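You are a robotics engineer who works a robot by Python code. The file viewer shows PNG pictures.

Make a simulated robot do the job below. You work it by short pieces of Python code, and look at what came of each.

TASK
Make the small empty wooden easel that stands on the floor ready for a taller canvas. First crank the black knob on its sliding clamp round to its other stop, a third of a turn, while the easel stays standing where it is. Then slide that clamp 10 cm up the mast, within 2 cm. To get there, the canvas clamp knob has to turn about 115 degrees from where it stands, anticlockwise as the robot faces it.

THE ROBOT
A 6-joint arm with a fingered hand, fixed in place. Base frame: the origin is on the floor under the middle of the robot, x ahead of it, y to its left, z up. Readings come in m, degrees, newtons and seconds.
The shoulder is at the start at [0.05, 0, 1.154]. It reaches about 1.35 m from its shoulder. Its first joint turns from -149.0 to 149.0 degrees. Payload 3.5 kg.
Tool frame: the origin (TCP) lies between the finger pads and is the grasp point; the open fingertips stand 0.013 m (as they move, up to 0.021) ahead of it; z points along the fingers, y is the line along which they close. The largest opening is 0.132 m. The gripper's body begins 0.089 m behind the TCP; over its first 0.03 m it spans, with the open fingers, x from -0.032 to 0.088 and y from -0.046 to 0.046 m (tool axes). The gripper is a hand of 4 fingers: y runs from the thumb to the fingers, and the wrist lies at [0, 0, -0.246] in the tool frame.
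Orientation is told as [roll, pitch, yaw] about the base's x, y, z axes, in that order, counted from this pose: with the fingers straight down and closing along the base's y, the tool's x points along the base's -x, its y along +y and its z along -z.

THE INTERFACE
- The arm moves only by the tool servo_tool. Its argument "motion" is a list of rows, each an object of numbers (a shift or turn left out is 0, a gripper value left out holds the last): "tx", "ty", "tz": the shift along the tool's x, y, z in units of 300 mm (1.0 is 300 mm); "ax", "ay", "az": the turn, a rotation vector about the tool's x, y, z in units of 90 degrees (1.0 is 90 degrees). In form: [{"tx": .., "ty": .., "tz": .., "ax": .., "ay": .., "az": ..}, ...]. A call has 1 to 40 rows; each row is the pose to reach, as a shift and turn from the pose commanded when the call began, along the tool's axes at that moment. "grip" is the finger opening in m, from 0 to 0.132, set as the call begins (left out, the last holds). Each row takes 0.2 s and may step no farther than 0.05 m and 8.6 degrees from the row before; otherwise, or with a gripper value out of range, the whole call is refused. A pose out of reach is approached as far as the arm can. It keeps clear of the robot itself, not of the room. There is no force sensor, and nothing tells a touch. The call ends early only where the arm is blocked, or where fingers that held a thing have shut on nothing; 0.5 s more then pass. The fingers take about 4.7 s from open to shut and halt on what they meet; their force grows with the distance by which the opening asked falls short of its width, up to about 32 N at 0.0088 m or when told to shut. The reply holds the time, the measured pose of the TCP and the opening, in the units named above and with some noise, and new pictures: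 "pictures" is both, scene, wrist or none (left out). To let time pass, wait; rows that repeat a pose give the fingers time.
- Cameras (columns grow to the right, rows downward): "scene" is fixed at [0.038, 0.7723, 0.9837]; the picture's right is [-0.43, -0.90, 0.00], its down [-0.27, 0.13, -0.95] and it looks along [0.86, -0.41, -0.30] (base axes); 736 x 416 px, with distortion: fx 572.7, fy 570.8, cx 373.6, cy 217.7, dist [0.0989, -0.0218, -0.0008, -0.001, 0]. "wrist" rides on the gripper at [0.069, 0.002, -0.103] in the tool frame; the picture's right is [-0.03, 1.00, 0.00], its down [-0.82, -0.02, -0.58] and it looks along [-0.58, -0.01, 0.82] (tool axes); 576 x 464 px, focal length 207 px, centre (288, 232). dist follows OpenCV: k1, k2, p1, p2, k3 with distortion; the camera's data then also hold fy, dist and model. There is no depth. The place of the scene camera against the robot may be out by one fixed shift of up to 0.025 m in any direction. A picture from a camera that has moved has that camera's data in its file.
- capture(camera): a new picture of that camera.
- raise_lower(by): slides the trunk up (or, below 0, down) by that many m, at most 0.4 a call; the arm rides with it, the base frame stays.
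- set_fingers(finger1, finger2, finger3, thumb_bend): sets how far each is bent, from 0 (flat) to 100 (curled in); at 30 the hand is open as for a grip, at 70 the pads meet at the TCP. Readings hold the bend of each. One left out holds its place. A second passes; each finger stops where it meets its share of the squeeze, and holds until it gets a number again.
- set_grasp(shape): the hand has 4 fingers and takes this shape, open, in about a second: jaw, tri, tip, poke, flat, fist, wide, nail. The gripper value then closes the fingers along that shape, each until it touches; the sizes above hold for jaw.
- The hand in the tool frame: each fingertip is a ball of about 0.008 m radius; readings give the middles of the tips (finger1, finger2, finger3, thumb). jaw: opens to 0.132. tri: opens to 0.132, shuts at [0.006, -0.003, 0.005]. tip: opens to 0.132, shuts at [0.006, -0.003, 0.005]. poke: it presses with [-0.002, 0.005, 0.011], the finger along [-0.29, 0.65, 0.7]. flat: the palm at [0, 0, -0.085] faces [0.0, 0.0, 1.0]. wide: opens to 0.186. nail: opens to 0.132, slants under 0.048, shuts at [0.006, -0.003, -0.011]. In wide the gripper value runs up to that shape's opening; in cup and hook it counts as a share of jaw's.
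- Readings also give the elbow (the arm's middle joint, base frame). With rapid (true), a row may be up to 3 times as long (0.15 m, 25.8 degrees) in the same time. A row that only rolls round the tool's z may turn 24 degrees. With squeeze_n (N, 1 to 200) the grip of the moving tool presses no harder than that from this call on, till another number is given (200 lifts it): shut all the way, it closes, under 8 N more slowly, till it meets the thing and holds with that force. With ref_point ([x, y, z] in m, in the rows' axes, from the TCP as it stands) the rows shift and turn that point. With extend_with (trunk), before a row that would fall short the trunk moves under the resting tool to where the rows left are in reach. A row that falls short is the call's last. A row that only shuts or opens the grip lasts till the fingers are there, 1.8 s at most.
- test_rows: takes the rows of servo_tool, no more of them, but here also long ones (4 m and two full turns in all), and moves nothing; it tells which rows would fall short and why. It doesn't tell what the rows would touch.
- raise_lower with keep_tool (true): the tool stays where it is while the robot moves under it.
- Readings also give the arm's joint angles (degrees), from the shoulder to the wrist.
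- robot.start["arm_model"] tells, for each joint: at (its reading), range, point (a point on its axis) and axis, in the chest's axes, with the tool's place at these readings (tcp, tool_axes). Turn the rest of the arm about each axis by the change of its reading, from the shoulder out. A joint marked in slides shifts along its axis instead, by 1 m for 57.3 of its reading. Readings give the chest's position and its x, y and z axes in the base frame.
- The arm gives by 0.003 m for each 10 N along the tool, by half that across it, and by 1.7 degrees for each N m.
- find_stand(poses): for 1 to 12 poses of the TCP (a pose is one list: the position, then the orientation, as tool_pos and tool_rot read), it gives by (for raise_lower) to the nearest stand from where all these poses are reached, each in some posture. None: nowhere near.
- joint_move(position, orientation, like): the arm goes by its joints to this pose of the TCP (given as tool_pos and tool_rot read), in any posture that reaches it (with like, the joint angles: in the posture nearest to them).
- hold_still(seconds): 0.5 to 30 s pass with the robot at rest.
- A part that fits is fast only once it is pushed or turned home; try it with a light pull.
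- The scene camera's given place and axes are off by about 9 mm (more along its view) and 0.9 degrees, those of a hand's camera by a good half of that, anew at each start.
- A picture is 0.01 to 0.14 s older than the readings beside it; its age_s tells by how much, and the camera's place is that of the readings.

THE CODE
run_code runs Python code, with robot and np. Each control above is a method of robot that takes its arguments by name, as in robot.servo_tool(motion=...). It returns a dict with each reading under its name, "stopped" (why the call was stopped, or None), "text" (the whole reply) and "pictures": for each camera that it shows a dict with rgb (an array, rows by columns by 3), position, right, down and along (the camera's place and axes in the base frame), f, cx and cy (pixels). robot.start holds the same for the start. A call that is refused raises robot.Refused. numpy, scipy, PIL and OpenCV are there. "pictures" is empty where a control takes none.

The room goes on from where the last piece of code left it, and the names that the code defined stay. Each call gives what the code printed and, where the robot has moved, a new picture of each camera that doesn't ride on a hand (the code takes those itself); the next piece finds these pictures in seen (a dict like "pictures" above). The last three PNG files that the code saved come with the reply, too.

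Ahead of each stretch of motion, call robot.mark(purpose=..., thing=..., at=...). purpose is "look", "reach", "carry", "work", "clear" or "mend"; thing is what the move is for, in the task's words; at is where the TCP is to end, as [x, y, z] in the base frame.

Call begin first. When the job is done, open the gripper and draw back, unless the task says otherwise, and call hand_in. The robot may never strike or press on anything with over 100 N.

Request:
begin()

```text
The code runs in /workdir/runs/start0.
t: 0.0
tool_pos: [0.6924, 0.4154, 0.9085]
tool_rot: [-0.1, 0.0, 0.0]
gripper_width: 0.1321
shape: jaw
bend: [30.0, 30.0, 30.0, 30.0]
fingertips: [[0.0179, 0.0745, 0.0049], [-0.0176, 0.0745, 0.0051], [-0.018, -0.0741, 0.005], [0.0175, -0.0735, 0.0052]]
joint angles: [-32.9, 0.0, 8.1, 8.2, 0.0, -90.0, -57.1]
elbow: [0.6085, 0.3592, 1.1529]
trunk travel left (down, up): [-0.819, 0.151]
chest position: [0.0006, 0.0012, 1.1534]
chest axes: [[1.0, 0.0, 0.0], [0.0, 1.0, 0.0], [0.0, 0.0, 1.0]]
at 0 s; pictures: scene
```

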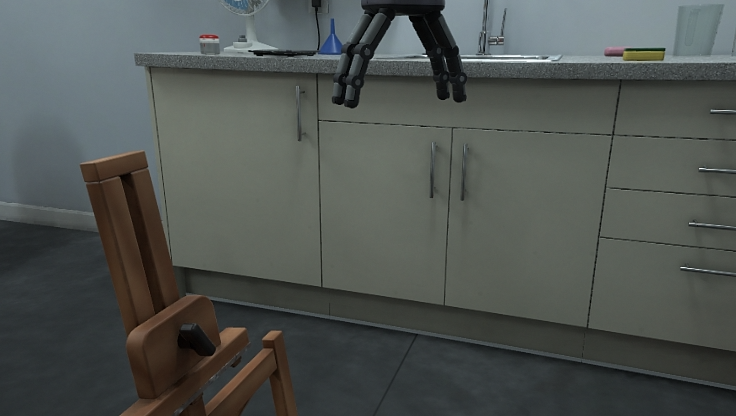

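```python
import json
from PIL import Image
print({k:v for k,v in robot.start.items() if k not in('pictures',)})
r=robot.capture(camera='wrist')
print(r['text'])
w=r['pictures']['wrist']
print({k:v for k,v in w.items() if k!='rgb'})
Image.fromarray(w['rgb']).resize((1152,928),Image.LANCZOS).save('w0.png')
r=robot.capture(camera='scene')
s=r['pictures']['scene']
print({k:v for k,v in s.items() if k!='rgb'})
Image.fromarray(s['rgb']).crop((50,130,330,416)).resize((1120,1144),Image.LANCZOS).save('s0.png')
W0=w;S0=s
```

```text
{'stopped': None, 'text': 't: 0.0\ntool_pos: [0.6924, 0.4154, 0.9085]\ntool_rot: [-0.1, 0.0, 0.0]\ngripper_width: 0.1321\nshape: jaw\nbend: [30.0, 30.0, 30.0, 30.0]\nfingertips: [[0.0179, 0.0745, 0.0049], [-0.0176, 0.0745, 0.0051], [-0.018, -0.0741, 0.005], [0.0175, -0.0735, 0.0052]]\njoint angles: [-32.9, 0.0, 8.1, 8.2, 0.0, -90.0, -57.1]\nelbow: [0.6085, 0.3592, 1.1529]\ntrunk travel left (down, up): [-0.819, 0.151]\nchest position: [0.0006, 0.0012, 1.1534]\nchest axes: [[1.0, 0.0, 0.0], [0.0, 1.0, 0.0], [0.0, 0.0, 1.0]]', 't': 0.0, 'tool_pos': [0.6924, 0.4154, 0.9085], 'tool_rot': [-0.1, 0.0, 0.0], 'gripper_width': 0.1321, 'shape': 'jaw', 'bend': [30.0, 30.0, 30.0, 30.0], 'fingertips': [[0.0179, 0.0745, 0.0049], [-0.0176, 0.0745, 0.0051], [-0.018, -0.0741, 0.005], [0.0175, -0.0735, 0.0052]], 'joint angles': [-32.9, 0.0, 8.1, 8.2, 0.0, -90.0, -57.1], 'elbow': [0.6085, 0.3592, 1.1529], 'trunk travel left (down, up)': [-0.819, 0.151], 'chest position': [0.0006, 0.0012, 1.1534], 'chest axes': [[1.0, 0.0, 0.0], [0.0, 1.0, 0.0], [0.0, 0.0, 1.0]], 'arm_model': {'at': [-32.86, 0.0, 8.1, 8.24, 0.0, -90.0, -57.13], 'range': [[-147.0, 147.0], [0.0, 0.0], [0.0, 18.0], [0.0, 18.0], [-164.0, 164.0], [-115.0, 115.0], [-172.0, 172.0]], 'point': [[0.05, 0.0, -0.11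], [0.05, 0.0, 0.0], [0.4711, 0.2721, 0.0], [0.6087, 0.3609, 0.0], [0.6087, 0.3609, 0.0], [0.6927, 0.4152, 0.0], [0.6927, 0.4152, -0.065]], 'axis': [[0.0, 0.0, -1.0], [0.0, 0.0, 0.0], [0.84, 0.5427, 0.0], [0.84, 0.5427, 0.0], [0.84, 0.5427, 0.0], [0.5427, -0.84, 0.0], [0.0, -0.0001, -1.0]], 'slides': [False, False, True, True, False, False, False], 'tcp': [0.6927, 0.4152, -0.2463], 'tool_axes': [[-1.0, 0.0, 0.0], [0.0, 1.0, -0.0001], [0.0, -0.0001, -1.0]]}}
taken
{'position': array([0.6223, 0.4174, 1.0089]), 'right': array([ 2.670e-02,  9.997e-01, -1.000e-04]), 'down': array([ 0.8149, -0.0217,  0.5793]), 'along': array([ 0.5791, -0.0155, -0.8151]), 'f': 207.3, 'cx': 288.0, 'cy': 232.0, 'age_s': 0.039}
{'position': array([0.038 , 0.7723, 0.9837]), 'right': array([-0.4311, -0.9023,  0.    ]), 'down': array([-0.2714,  0.1297, -0.9537]), 'along': array([ 0.8605, -0.4112, -0.3008]), 'f': 572.7, 'cx': 373.6, 'cy': 217.7, 'fy': 570.8, 'dist': array([ 0.0989, -0.0218, -0.0008, -0.001 ,  0.    ]), 'model': 'radial', 'age_s': 0.1}
at 0 s; pictures: w0.png, s0.png
```

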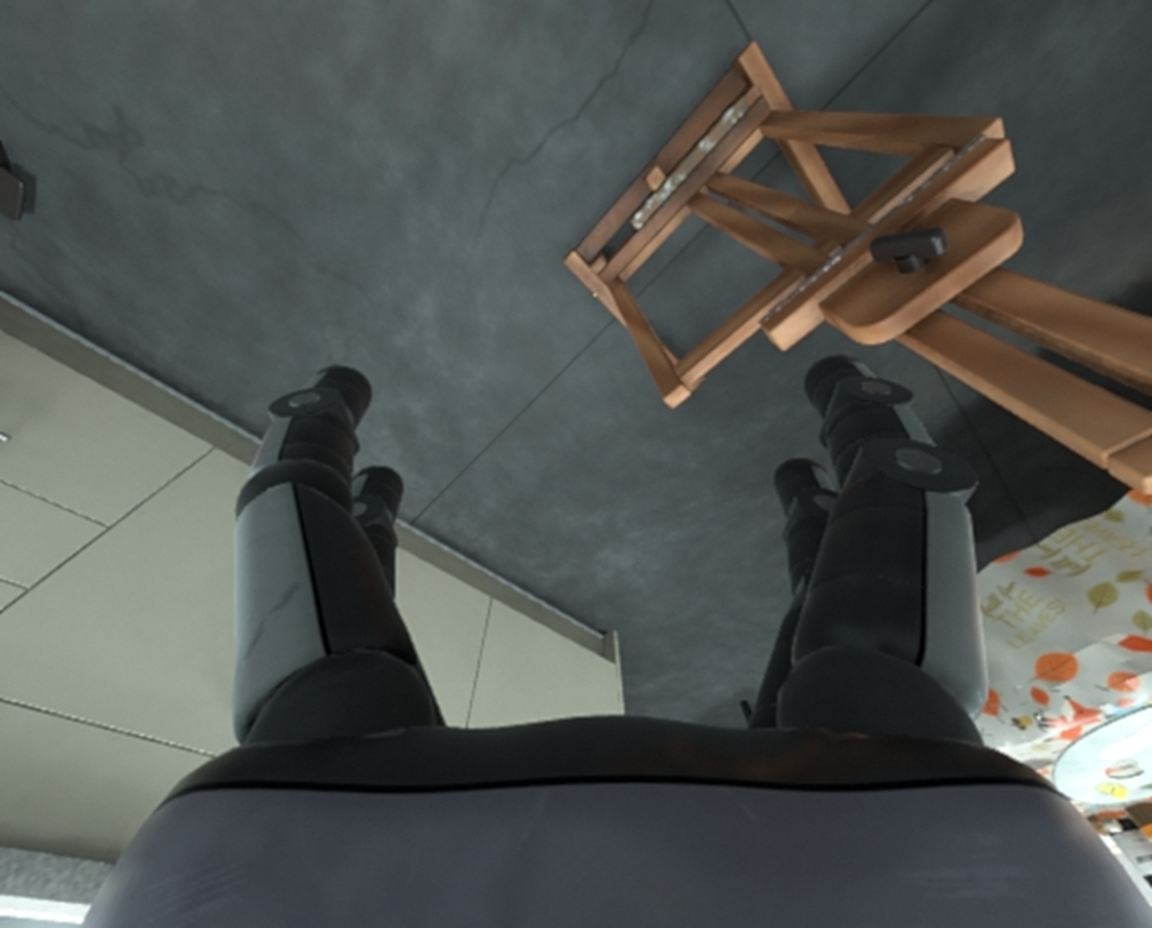

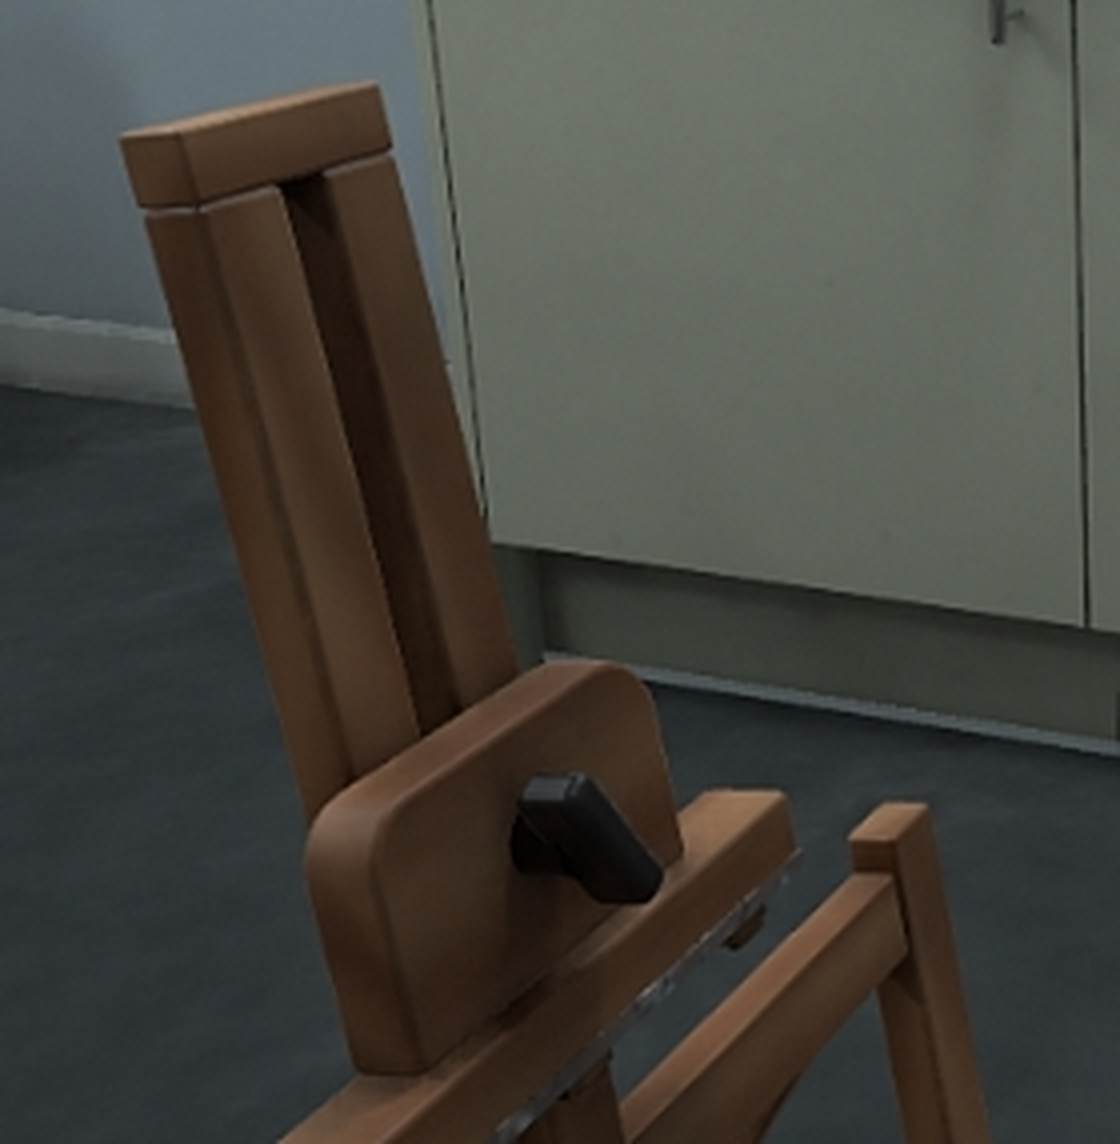

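```python
import cv2
from PIL import ImageDraw
def avg(cam,n=6):
    ims=[]
    for i in range(n):
        p=robot.capture(camera=cam)['pictures'][cam]; ims.append(p['rgb'].astype(float))
    p=dict(p); p['rgb']=np.clip(np.mean(ims,0),0,255).astype(np.uint8); return p
def crop(p,box,sc,name,gamma=1.0,step=10,pts=None):
    a=(255*(p['rgb']/255.)**gamma).astype(np.uint8)
    im=Image.fromarray(a).crop(box).resize(((box[2]-box[0])*sc,(box[3]-box[1])*sc),Image.BICUBIC)
    d=ImageDraw.Draw(im)
    for u in range((box[0]+step-1)//step*step,box[2],step):
        x=(u-box[0]+.5)*sc; d.line([x,0,x,8],fill='yellow'); d.text((x+2,8),str(u),fill='yellow')
    for v in range((box[1]+step-1)//step*step,box[3],step):
        y=(v-box[1]+.5)*sc; d.line([0,y,8,y],fill='yellow'); d.text((10,y-5),str(v),fill='yellow')
    if pts is not None:
        for (u,v) in pts:
            x=(u-box[0]+.5)*sc;y=(v-box[1]+.5)*sc; d.ellipse([x-2,y-2,x+2,y+2],fill='lime')
    im.save(name)
W0=avg('wrist');S0=avg('scene')
print(W0['position'],W0['along'])
crop(W0,(370,45,576,255),6,'w0.png',0.7)
crop(W0,(270,10,450,215),6,'w1.png',0.7)
crop(S0,(110,280,310,416),7,'s0.png',0.6)
```

```text
[0.6223 0.4174 1.0089] [ 0.5791 -0.0155 -0.8151]
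at 0 s; pictures: w0.png, w1.png, s0.png
```

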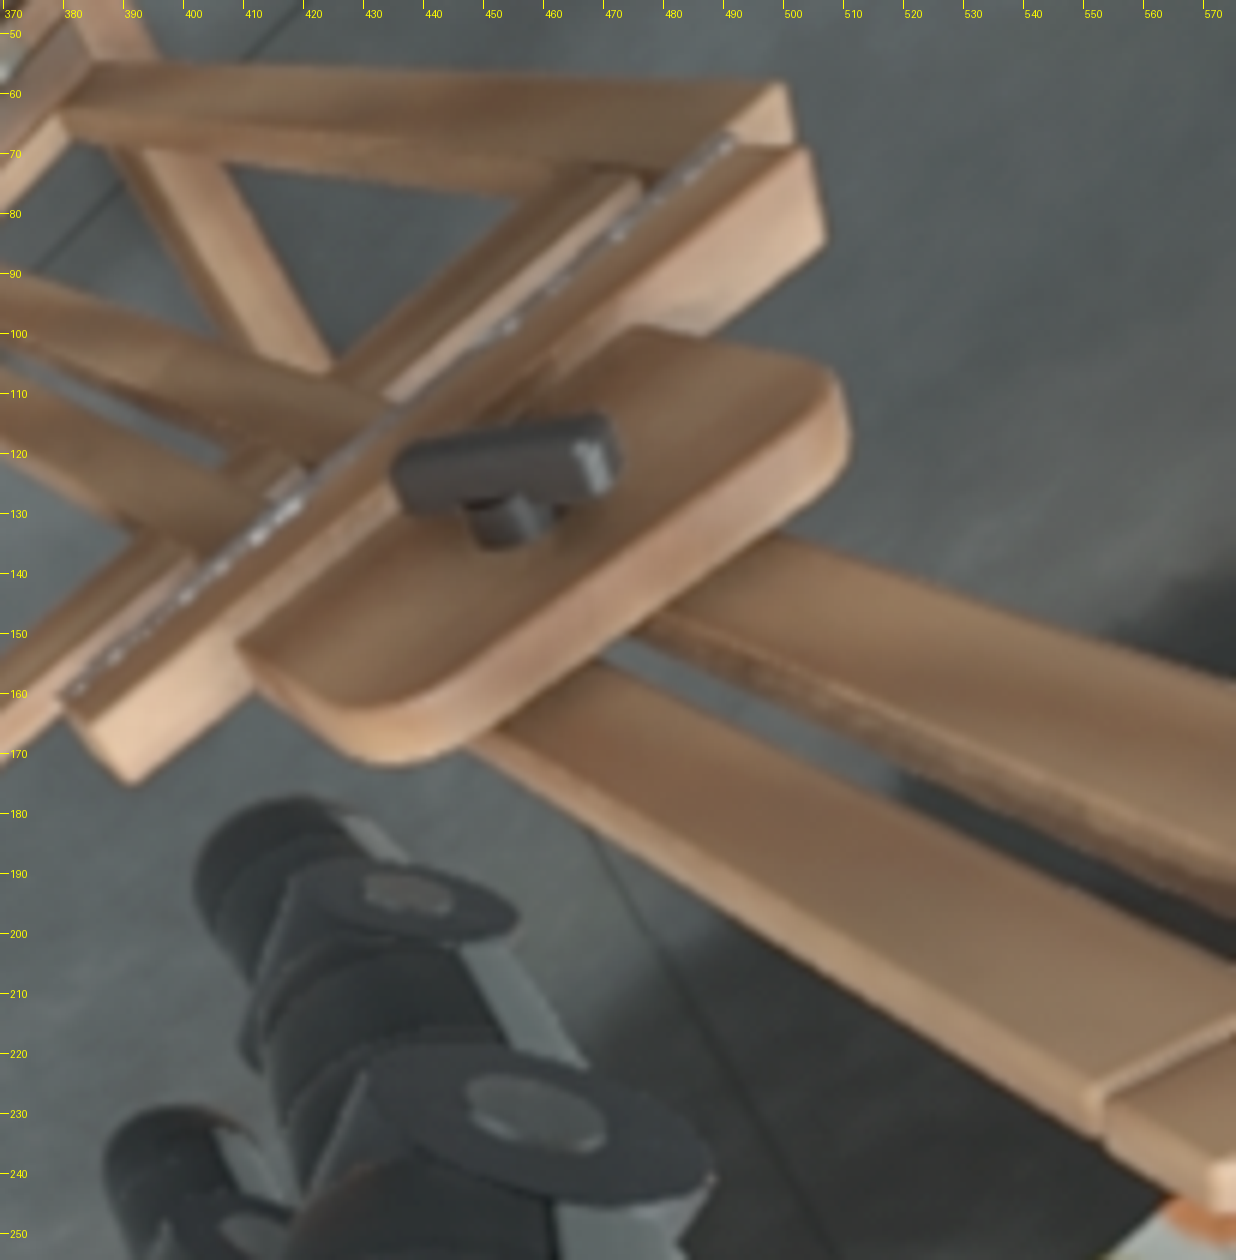

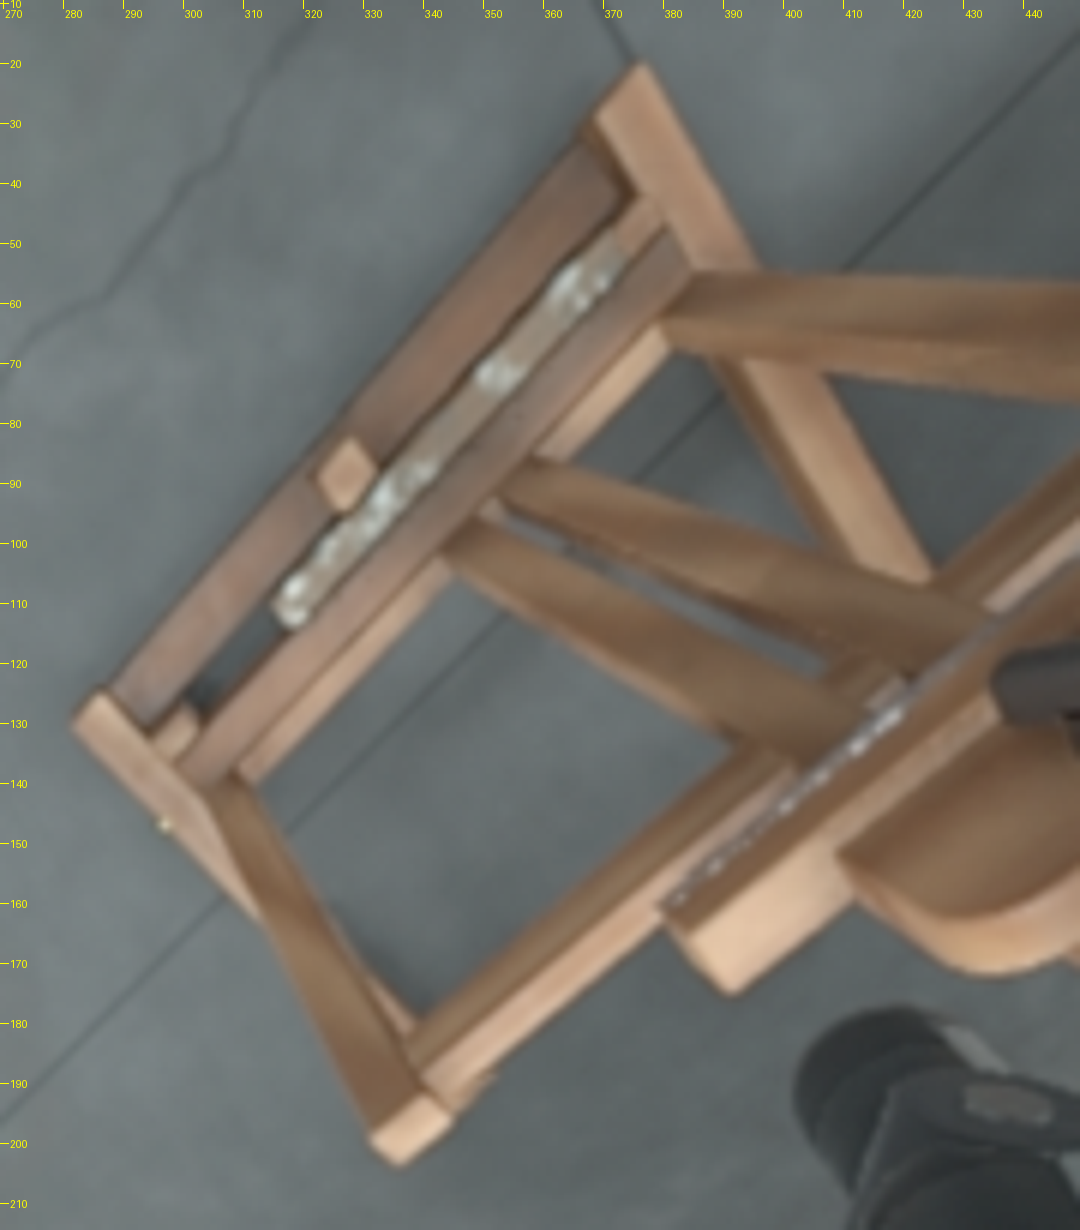

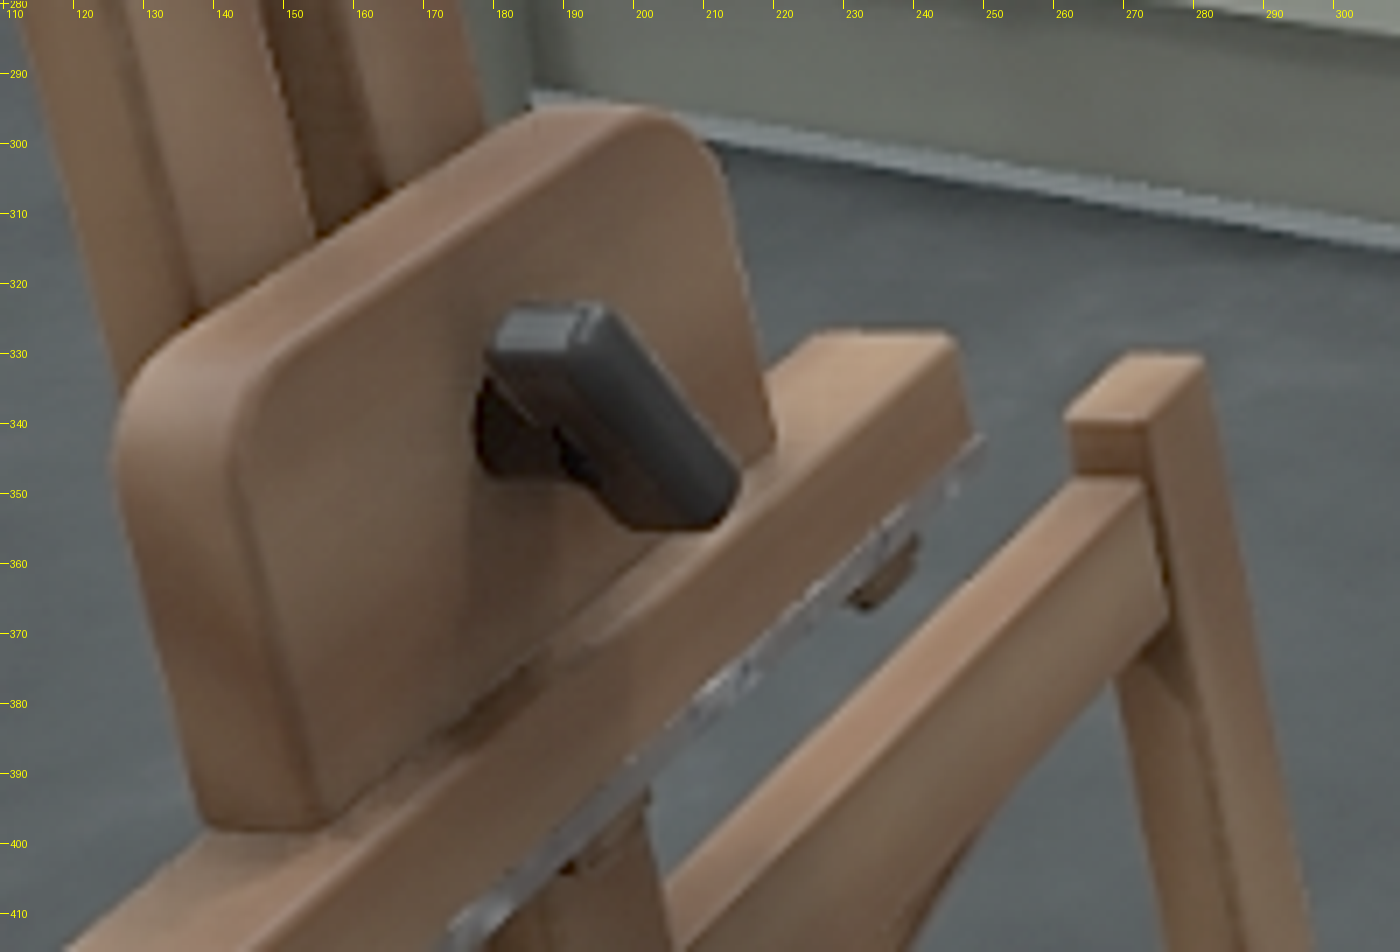

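```python
np.set_printoptions(precision=4,suppress=True)
def ray(p,uv):
    if 'dist' in p:
        K=np.array([[p['f'],0,p['cx']],[0,p['fy'],p['cy']],[0,0,1]])
        x,y=cv2.undistortPoints(np.array([[uv]],float),K,np.array(p['dist']))[0,0]
    else: x,y=(uv[0]-p['cx'])/p['f'],(uv[1]-p['cy'])/p['f']
    d=p['along']+x*p['right']+y*p['down']; return np.array(p['position']),d/np.linalg.norm(d)
def proj(p,X):
    X=np.atleast_2d(X)-p['position']; c=np.stack([X@p['right'],X@p['down'],X@p['along']],1)
    K=np.array([[p['f'],0,p['cx']],[0,p.get('fy',p['f']),p['cy']],[0,0,1]])
    return cv2.projectPoints(c,np.zeros(3),np.zeros(3),K,np.array(p.get('dist',np.zeros(5)),float))[0][:,0]
def tri(obs):
    A=np.zeros((3,3));b=np.zeros(3);R=[ray(*o) for o in obs]
    for o,d in R:
        M=np.eye(3)-np.outer(d,d);A+=M;b+=M@o
    X=np.linalg.solve(A,b)
    return X,[(np.eye(3)-np.outer(d,d))@(X-o) for o,d in R][0]
C={'bar_ff':((245.5,328),(383.5,165.5)),'bar_fb':((226,327),(391.5,175)),'pl_f':((220.5,343),(408.5,152)),'pl_n':((156,397.5),(475,98.5)),
'p1':((281.5,330.5),(331,199.5)),'p2':((270.5,330),(336,204)),'p3':((273.5,339.5),(340,191)),'p4':((261.5,339),(345,196)),
'ktop':((186,326.5),(469.5,123)),'cap':((148.3,168),(553,228)),'capt':((144.5,151),(571,239)),'kbot':((213,351),(436,121)),'ktopf':((194,326),(467,116))}
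for k,(a,b) in C.items(): print(k,*tri([(S0,a),(W0,b)]))
for uv in [(376.5,19.5),(368.5,29),(281,130),(286,125)]:
    o,d=ray(W0,uv); print([o+d*(z-o[2])/d[2] for z in(0,0.03)])
crop(S0,(70,140,220,320),7,'s0.png',0.6)
crop(S0,(320,0,480,120),7,'s1.png',0.6,pts=proj(S0,np.array(robot.start['tool_pos'])+np.array(robot.start['fingertips'])*[-1,1,-1]))
```

```text
bar_ff [0.7656 0.6153 0.5886] [-0.0034 -0.0063 -0.004 ]
bar_fb [0.7873 0.6383 0.5851] [-0.0032 -0.0059 -0.0042]
pl_f [0.7391 0.656  0.5897] [-0.0028 -0.005  -0.0035]
pl_n [0.6529 0.7439 0.588 ] [-0.0026 -0.0047 -0.0037]
p1 [0.8796 0.5325 0.5094] [-0.0037 -0.0067 -0.0033]
p2 [0.8948 0.5476 0.5065] [-0.0034 -0.0063 -0.0034]
p3 [0.8552 0.5533 0.5101] [-0.0036 -0.0065 -0.0033]
p4 [0.8715 0.5691 0.5066] [-0.0035 -0.0063 -0.0035]
ktop [0.6809 0.7026 0.6528] [-0.0026 -0.0049 -0.0042]
cap [0.7641 0.7173 0.8237] [-0.002  -0.0044 -0.0081]
capt [0.7658 0.7188 0.8429] [-0.002  -0.0045 -0.0092]
kbot [0.6825 0.6745 0.6127] [-0.0027 -0.005  -0.0035]
ktopf [0.6714 0.6938 0.6552] [-0.0031 -0.0058 -0.0048]
[array([0.447 , 0.7278, 0.    ]), array([0.4522, 0.7186, 0.03  ])]
[array([0.4701, 0.7049, 0.    ]), array([0.4746, 0.6964, 0.03  ])]
[array([0.7848, 0.382 , 0.    ]), array([0.78  , 0.3831, 0.03  ])]
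[array([0.7656, 0.4048, 0.    ]), array([0.7613, 0.4051, 0.03  ])]
at 0 s; pictures: s0.png, s1.png
```

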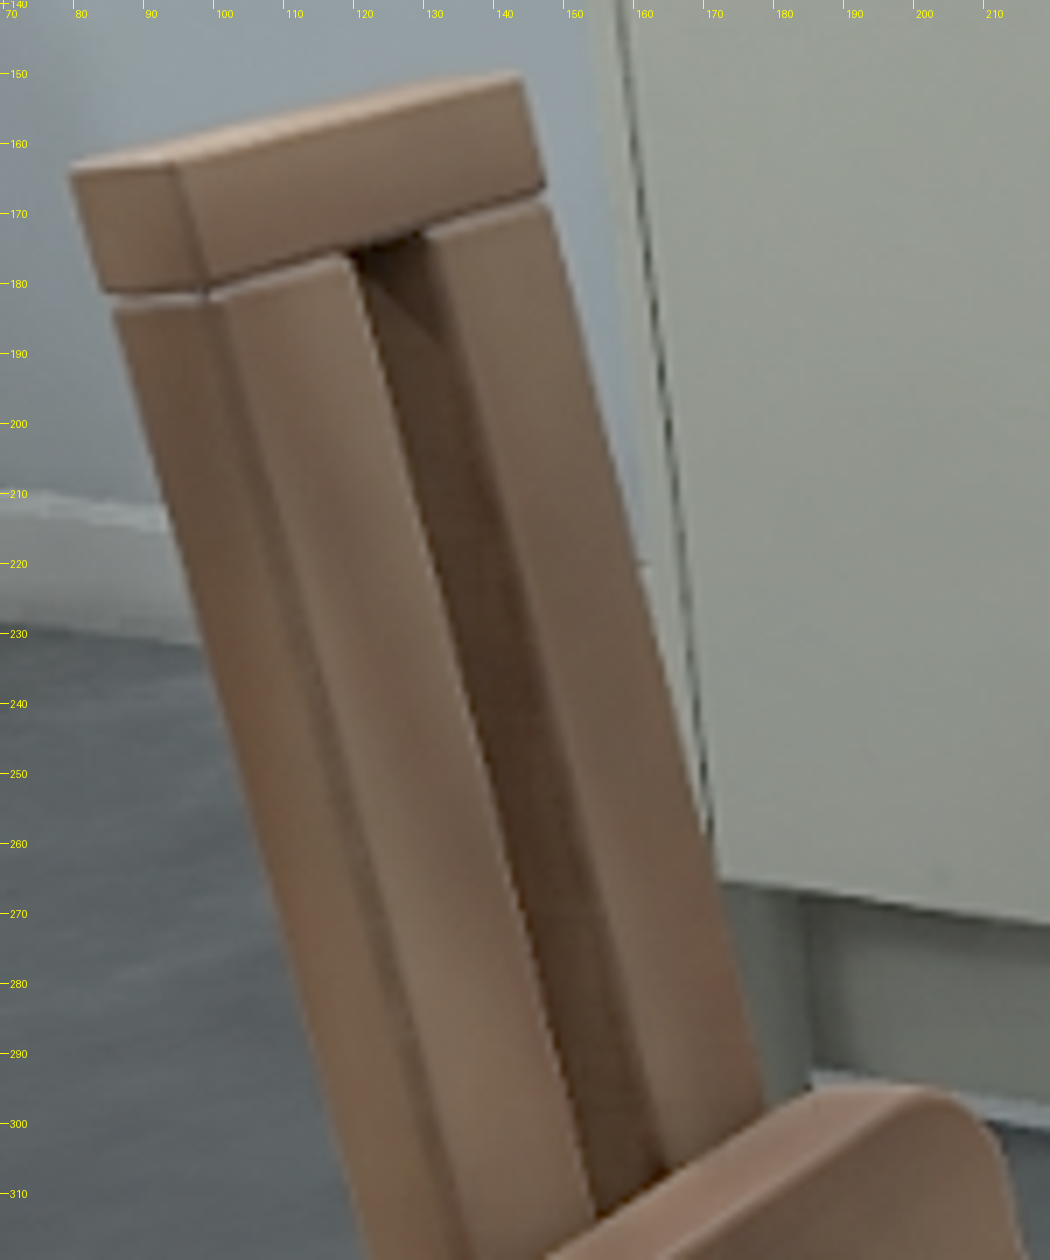

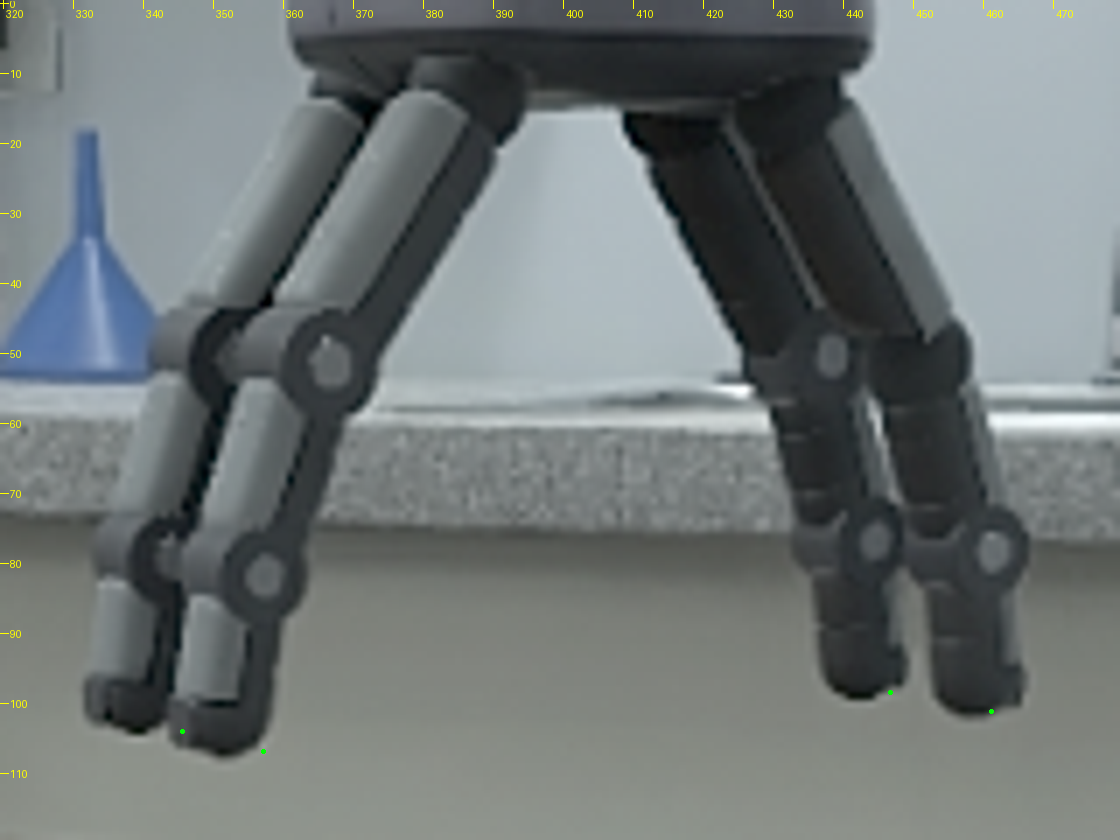

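```python
from scipy.spatial.transform import Rotation as Rot, Slerp
from scipy.optimize import least_squares
from scipy.ndimage import map_coordinates, gaussian_filter
R0=np.diag([-1.,1,-1])
def rpy2R(r): return Rot.from_euler('xyz',r,degrees=True).as_matrix()@R0
def R2rpy(R): return Rot.from_matrix(R@R0.T).as_euler('xyz',degrees=True)
def edge(p,a,b,hw=2.5,n=25):
    a=np.array(a,float);b=np.array(b,float);t=(b-a)/np.linalg.norm(b-a);nn=np.array([-t[1],t[0]])
    im=p['rgb'].astype(float);s=np.arange(-hw,hw+.01,.1);out=[]
    ch=[gaussian_filter(im[...,c],.6) for c in range(3)]
    for f in np.linspace(0,1,n):
        c=a+f*(b-a);P=c+s[:,None]*nn
        v=np.stack([map_coordinates(x,[P[:,1],P[:,0]],order=3,mode='nearest',prefilter=False) for x in ch],1)
        g=np.linalg.norm(np.gradient(v,axis=0),axis=1);out.append(P[np.argmax(g)])
    return np.array(out)
def plane(p,pts):
    D=np.array([ray(p,q)[1] for q in pts]);u,s,v=np.linalg.svd(D);return v[2],s[2]/np.sqrt(len(D))*p['f']
L=[(S0,(86.5,188),(126,330)),(S0,(149,173),(177.5,293)),(W0,(452,171),(548,232)),(W0,(504,135),(573,157.5)),(W0,(346,104.5),(389,131.5)),(W0,(362,86.5),(408,101.5))]
N=[]
for p,a,b in L:
    n_,e=plane(p,edge(p,a,b));N.append(n_);print(n_,e)
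u=np.linalg.svd(np.array(N))[2][2];u*=np.sign(u[2]);print(u,np.degrees(np.arccos(u[2])),np.degrees(np.arctan2(u[1],u[0])),np.array(N)@u)
def frame(az,tilt):
    az=np.radians(az);t=np.radians(tilt);h=np.array([np.cos(az),np.sin(az),0]);r=np.array([np.sin(az),-np.cos(az),0])
    u=h*np.sin(t)+np.array([0,0,np.cos(t)]);n=np.cross(r,u);return r,u,n
def toolR(az,tilt,ang):
    r,u,n=frame(az,tilt);a=np.radians(ang);x=u*np.cos(a)-r*np.sin(a);z=-n;return np.stack([x,np.cross(z,x),z],1)
K=np.array([0.68,0.69,0.635]);r_,u_,n_=frame(45,12)
Rg=toolR(45,12,26)
print(robot.find_stand(poses=[list(K+n_*.12)+list(R2rpy(Rg)),list(K)+list(R2rpy(Rg))])['text'])
print(robot.find_stand(poses=[list(K)+list(R2rpy(Rg)),list(K+.1*u_)+list(R2rpy(toolR(45,12,141)))])['text'])
def rows(P0,Rc,poses):
    out=[]
    for P,R in poses:
        t=Rc.T@(P-P0)/.3;a=Rot.from_matrix(Rc.T@R).as_rotvec(degrees=True)/90
        out.append(dict(zip(['tx','ty','tz','ax','ay','az'],map(float,[*t,*a]))))
    return out
Pc=np.array(robot.start['tool_pos']);Rc=rpy2R(robot.start['tool_rot'])
print(robot.test_rows(motion=rows(Pc,Rc,[(K+n_*.12,Rg)]))['text'])
print(robot.test_rows(motion=rows(Pc,Rc,[(Pc-[0,0,d],Rc) for d in (.02,.04,.06,.08,.1,.15,.2,.3,.4)]))['text'])
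```

```text
[ 0.0443 -0.9944  0.0962] 0.11957042121869284
[ 0.0462  0.9932 -0.1068] 0.33137863496301356
[ 0.8841 -0.4653 -0.0418] 0.033893823673925356
[-0.9614  0.2697  0.0546] 0.1397421995980087
[-0.892   0.4501  0.0406] 0.9311855780674764
[-0.9591  0.2748  0.0684] 0.5428909240892317
[0.0946 0.1005 0.9904] 7.932714372564633 46.71706278716365 [-0.0005 -0.0016 -0.0045 -0.0098  0.001   0.0046]
by: None
by: None
would fall short: row 1 (row 1: the arm can't take that pose from this posture; short by 0.327 m and 126.0 degrees; no clear posture reaches the last pose from here; with extend_with the robot looks for a place from which the rows are in reach)
fingertips at the last pose, as now bent (base frame): [[0.649, 0.576, 0.706], [0.656, 0.56, 0.674], [0.552, 0.645, 0.611], [0.546, 0.661, 0.643]]
would fall short: row 1, 2, 3, 4, 5, 6, 7, 8, 9 (row 1: the arm can't take that pose from this posture; short by 0.02 m and 0.0 degrees; the last pose is in reach with the trunk moved by -0.4 m; with extend_with the robot looks for a place from which the rows are in reach)
fingertips at the last pose, as now bent (base frame): [[0.675, 0.49, 0.503], [0.711, 0.49, 0.503], [0.711, 0.342, 0.503], [0.675, 0.342, 0.503]]
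at 0 s; pictures: scene
```

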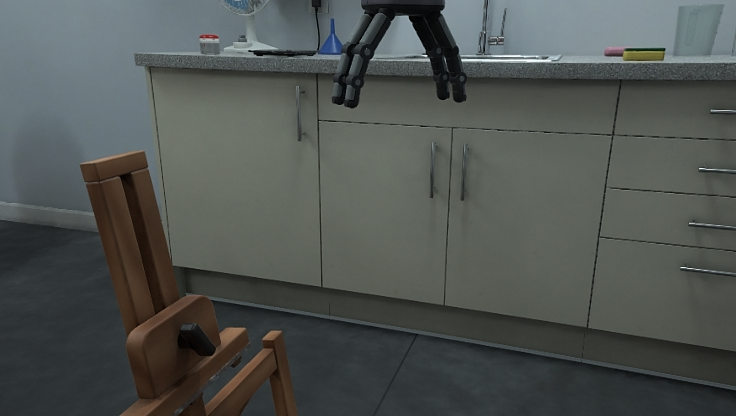

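```python
for d in (.001,.003,.005,.008,.012,-.005,-.012):
    print(d,robot.test_rows(motion=rows(Pc,Rc,[(Pc-[0,0,d],Rc)]))['text'].split('\n')[0])
r_,u_,n_=frame(45,8);Rg=toolR(45,8,26)
print(robot.find_stand(poses=[list(K)+list(R2rpy(Rg))])['text'])
AM=robot.start['arm_model']
def fk(q,cz):
    T=np.eye(4)
    for i in range(7):
        d=q[i]-AM['at'][i];ax=np.array(AM['axis'][i],float);p=np.array(AM['point'][i]);M=np.eye(4)
        if np.linalg.norm(ax)==0: continue
        ax/=np.linalg.norm(ax)
        if AM['slides'][i]: M[:3,3]=ax*d/57.3
        else:
            R=Rot.from_rotvec(ax*np.radians(d)).as_matrix();M[:3,:3]=R;M[:3,3]=p-R@p
        T=T@M
    return T[:3,:3]@AM['tcp']+T[:3,3]+[0,0,cz],T[:3,:3]@R0
q0=np.array(AM['at']);q1=np.array([-47.6,0,2.5,2.5,0,-8,64])
print(fk(q1,.67),Rg)
path=[fk(q0+(q1-q0)*s,1.1534) for s in np.linspace(0,1,21)]
print(robot.test_rows(motion=rows(*path[0],path[1:]))['text'])
print(np.array([p[0] for p in path]))
help(robot.raise_lower);help(robot.servo_tool)
```

```text
0.001 every row is in reach
0.003 every row is in reach
0.005 would fall short: row 1 (row 1: the arm can't take that pose from this posture; short by 0.005 m and 0.0 degrees; no clear posture reaches the last pose from here; with extend_with the robot looks for a place from which the rows are in reach)
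0.008 would fall short: row 1 (row 1: the arm can't take that pose from this posture; short by 0.008 m and 0.0 degrees; no clear posture reaches the last pose from here; with extend_with the robot looks for a place from which the rows are in reach)
0.012 would fall short: row 1 (row 1: the arm can't take that pose from this posture; short by 0.012 m and 0.0 degrees; no clear posture reaches the last pose from here; with extend_with the robot looks for a place from which the rows are in reach)
-0.005 would fall short: row 1 (row 1: the arm can't take that pose from this posture; short by 0.005 m and 0.0 degrees; no clear posture reaches the last pose from here; with extend_with the robot looks for a place from which the rows are in reach)
-0.012 would fall short: row 1 (row 1: the arm can't take that pose from this posture; short by 0.012 m and 0.0 degrees; no clear posture reaches the last pose from here; with extend_with the robot looks for a place from which the rows are in reach)
by: None
(array([0.5969, 0.599 , 0.6357]), array([[-0.2394,  0.7048,  0.6678],
       [ 0.3881, -0.561 ,  0.7312],
       [ 0.89  ,  0.4342, -0.1392]])) [[-0.2215  0.6787  0.7002]
 [ 0.3984 -0.5924  0.7002]
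 [ 0.89    0.4341 -0.1392]]
every row is in reach
fingertips at the last pose, as now bent (base frame): [[0.648, 0.568, 1.167], [0.657, 0.554, 1.135], [0.552, 0.637, 1.071], [0.544, 0.651, 1.103]]
[[0.6927 0.4152 0.9071]
 [0.6937 0.4277 0.9077]
 [0.6945 0.4402 0.9096]
 [0.6949 0.4528 0.9128]
 [0.6948 0.4652 0.9171]
 [0.6942 0.4775 0.9227]
 [0.6931 0.4897 0.9295]
 [0.6914 0.5015 0.9374]
 [0.689  0.513  0.9464]
 [0.6858 0.5241 0.9564]
 [0.682  0.5347 0.9675]
 [0.6773 0.5447 0.9795]
 [0.6718 0.5541 0.9925]
 [0.6654 0.5628 1.0062]
 [0.6582 0.5708 1.0207]
 [0.6502 0.5779 1.0359]
 [0.6412 0.5841 1.0517]
 [0.6314 0.5894 1.068 ]
 [0.6208 0.5937 1.0847]
 [0.6093 0.5969 1.1018]
 [0.5969 0.599  1.1191]]
Help on function call in module __main__:

call(**given)

Help on function call in module __main__:

call(**given)
at 0 s; pictures: scene
```

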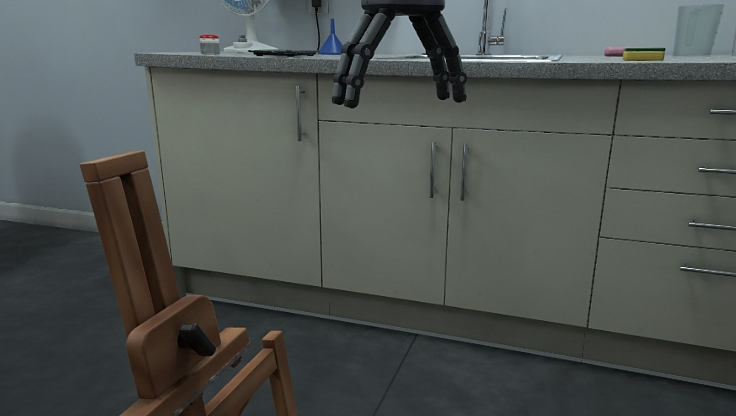

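```python
def ik(P,R,qi):
    cz=P[2]-.2463*R[2,2]
    def Q(x): return np.array([x[0],0,x[1],x[1],x[2],x[3],x[4]])
    def f(x):
        p,r=fk(Q(x),cz);return np.r_[p-P,Rot.from_matrix(r.T@R).as_rotvec()]
    return Q(least_squares(f,qi[[0,2,4,5,6]]).x)
Rg=toolR(45.5,8,26);h=np.array([np.cos(np.radians(45.5)),np.sin(np.radians(45.5)),0])
K=np.array([0.681,0.693,0.637])
Pp=K-.11*h;Pp[2]=1.154+.2463*Rg[2,2]
q1=ik(Pp,Rg,q1);print(q1)
def ease(n,k=3):
    v=np.minimum(1,np.minimum(np.arange(1,n+1),np.arange(n,0,-1))/(k+1));return np.cumsum(v)/v.sum()
path=[fk(q0+(q1-q0)*s,1.154) for s in ease(22)]
P0,Rs=fk(q0,1.154)
m=rows(P0,Rs,path)
st=[np.degrees(Rot.from_matrix(a[1].T@b[1]).magnitude()) for a,b in zip(path,path[1:])];print(max(st))
t=robot.test_rows(motion=m)['text'];print(t)
assert t.startswith('every') and max(st)<8.5
robot.mark(purpose='reach',thing='black knob on the sliding clamp',at=[float(x) for x in K])
r=robot.servo_tool(motion=m,grip=0.055);print(r['text'])
Pc,Rc=path[-1]
W1=avg('wrist',4);RD1=r
if r['stopped'] is None and np.linalg.norm(np.array(r['tool_pos'])-Pc)<.01:
    r=robot.raise_lower(by=-0.4);print(r['text']);RD2=r
    Pc=Pc-[0,0,.4]
    W2=avg('wrist');S2=avg('scene')
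    crop(W2,(0,0,576,464),2,'w2.png',.8,50)
crop(W1,(0,0,576,464),2,'w1.png',.8,50)
```

```text
[-48.9993   0.       2.9727   2.9727 -23.4382  -8.7264  87.6888]
7.958077141547736
every row is in reach
fingertips at the last pose, as now bent (base frame): [[0.654, 0.582, 1.167], [0.662, 0.568, 1.135], [0.561, 0.654, 1.071], [0.553, 0.669, 1.103]]
t: 4.8
tool_pos: [0.6043, 0.6132, 1.1199]
tool_rot: [71.9, 62.7, -60.6]
gripper_width: 0.0555
shape: jaw
bend: [53.0, 53.0, 53.0, 53.0]
fingertips: [[0.0181, 0.0349, 0.0055], [-0.0179, 0.0352, 0.0048], [-0.0182, -0.0349, 0.0054], [0.0187, -0.0345, 0.005]]
joint angles: [-48.9, 0.0, 2.9, 3.0, -22.1, -8.8, 86.2]
elbow: [0.3697, 0.3622, 1.1531]
joints allow a turn about the tool's z of: [90.0, -260.0]
trunk travel left (down, up): [-0.819, 0.151]
chest position: [0.0006, 0.0011, 1.1535]
chest axes: [[1.0, 0.0, 0.0], [0.0, 1.0, 0.0001], [0.0, -0.0001, 1.0]]
t: 9.7
tool_pos: [0.6052, 0.612, 0.7198]
tool_rot: [72.2, 62.7, -60.3]
gripper_width: 0.0555
shape: jaw
bend: [53.0, 53.0, 53.0, 53.0]
fingertips: [[0.0181, 0.0349, 0.0055], [-0.0179, 0.0352, 0.0048], [-0.0182, -0.0349, 0.0054], [0.0187, -0.0345, 0.005]]
joint angles: [-48.9, 0.0, 2.9, 3.0, -22.2, -8.7, 86.3]
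elbow: [0.3682, 0.3659, 0.7542]
trunk travel left (down, up): [-0.419, 0.551]
chest position: [-0.0007, -0.0008, 0.7547]
chest axes: [[1.0, 0.0, 0.0], [0.0, 1.0, 0.0], [0.0, 0.0, 1.0]]
at 10 s; pictures: scene, w2.png, w1.png
```

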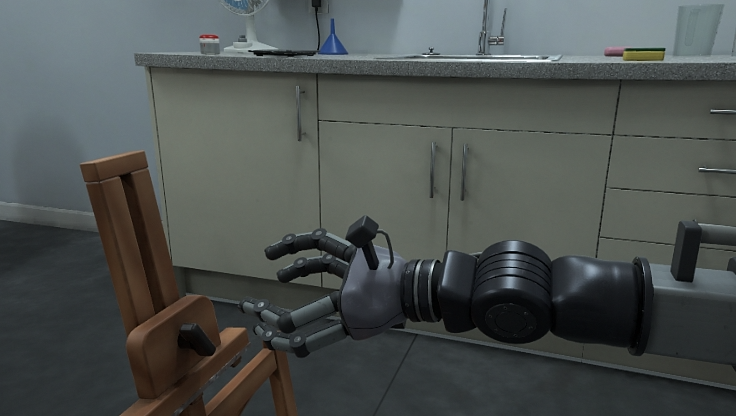

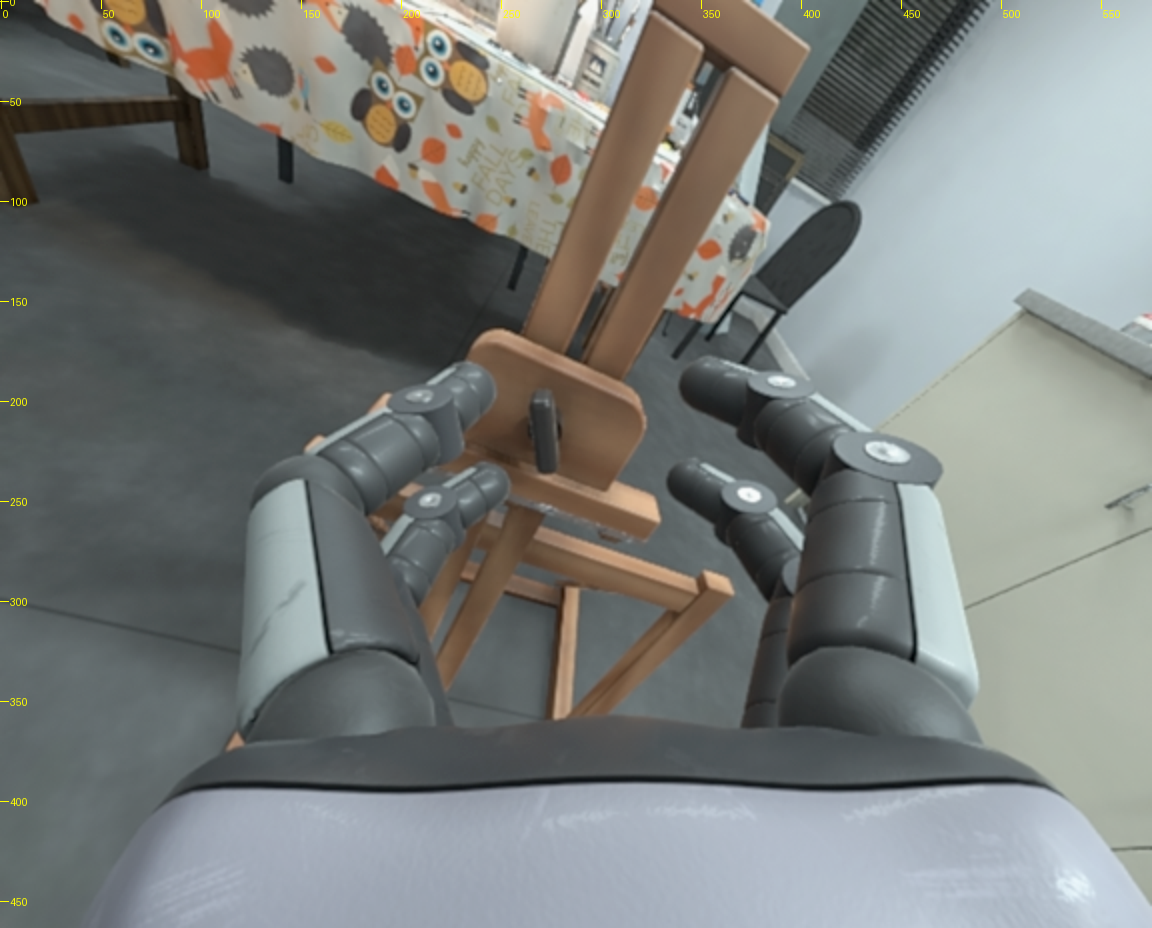

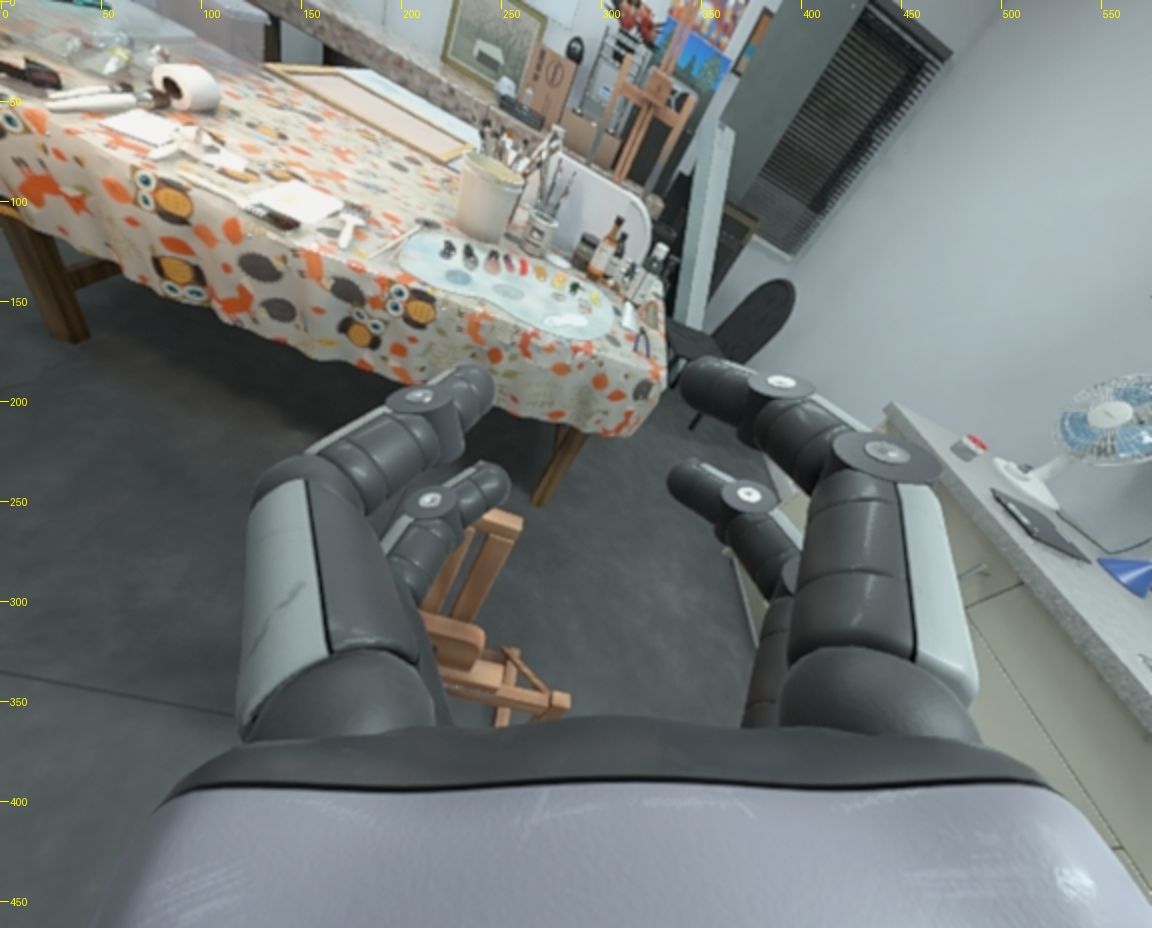

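```python
crop(W2,(215,150,375,310),8,'a.png',.8)
crop(W2,(300,0,420,110),8,'b.png',.8)
crop(S2,(225,215,385,375),7,'c.png',.6)
for p in (W1,W2): print({k:v for k,v in p.items() if k!='rgb'})
print(Pc,R2rpy(Rc))
for p,rd in((W0,robot.start),(W1,RD1),(W2,RD2)):
    R=rpy2R(rd['tool_rot']);print(R.T@(p['position']-rd['tool_pos']),R.T@p['right'],R.T@p['along'])
```

```text
{'position': array([0.5166, 0.567 , 1.1954]), 'right': array([ 0.6904, -0.5936,  0.4136]), 'down': array([-0.2304, -0.7223, -0.6521]), 'along': array([ 0.6858,  0.3549, -0.6354]), 'f': 207.3, 'cx': 288.0, 'cy': 232.0, 'age_s': 0.016}
{'position': array([0.5175, 0.5679, 0.7947]), 'right': array([ 0.6895, -0.5942,  0.414 ]), 'down': array([-0.2299, -0.7216, -0.653 ]), 'along': array([ 0.6868,  0.3551, -0.6342]), 'f': 207.3, 'cx': 288.0, 'cy': 232.0, 'age_s': 0.017}
[0.6039 0.6145 0.7197] [ 72.2246  62.8792 -60.4257]
[ 0.0701  0.0018 -0.1004] [-0.0267  0.9997 -0.0016] [-0.5791 -0.0141  0.8151]
[ 0.0684 -0.0002 -0.1042] [-0.0251  0.9997 -0.0005] [-0.5772 -0.0141  0.8165]
[ 0.0689 -0.0016 -0.1024] [-0.0255  0.9996 -0.0011] [-0.5782 -0.0139  0.8158]
at 10 s; pictures: a.png, b.png, c.png
```

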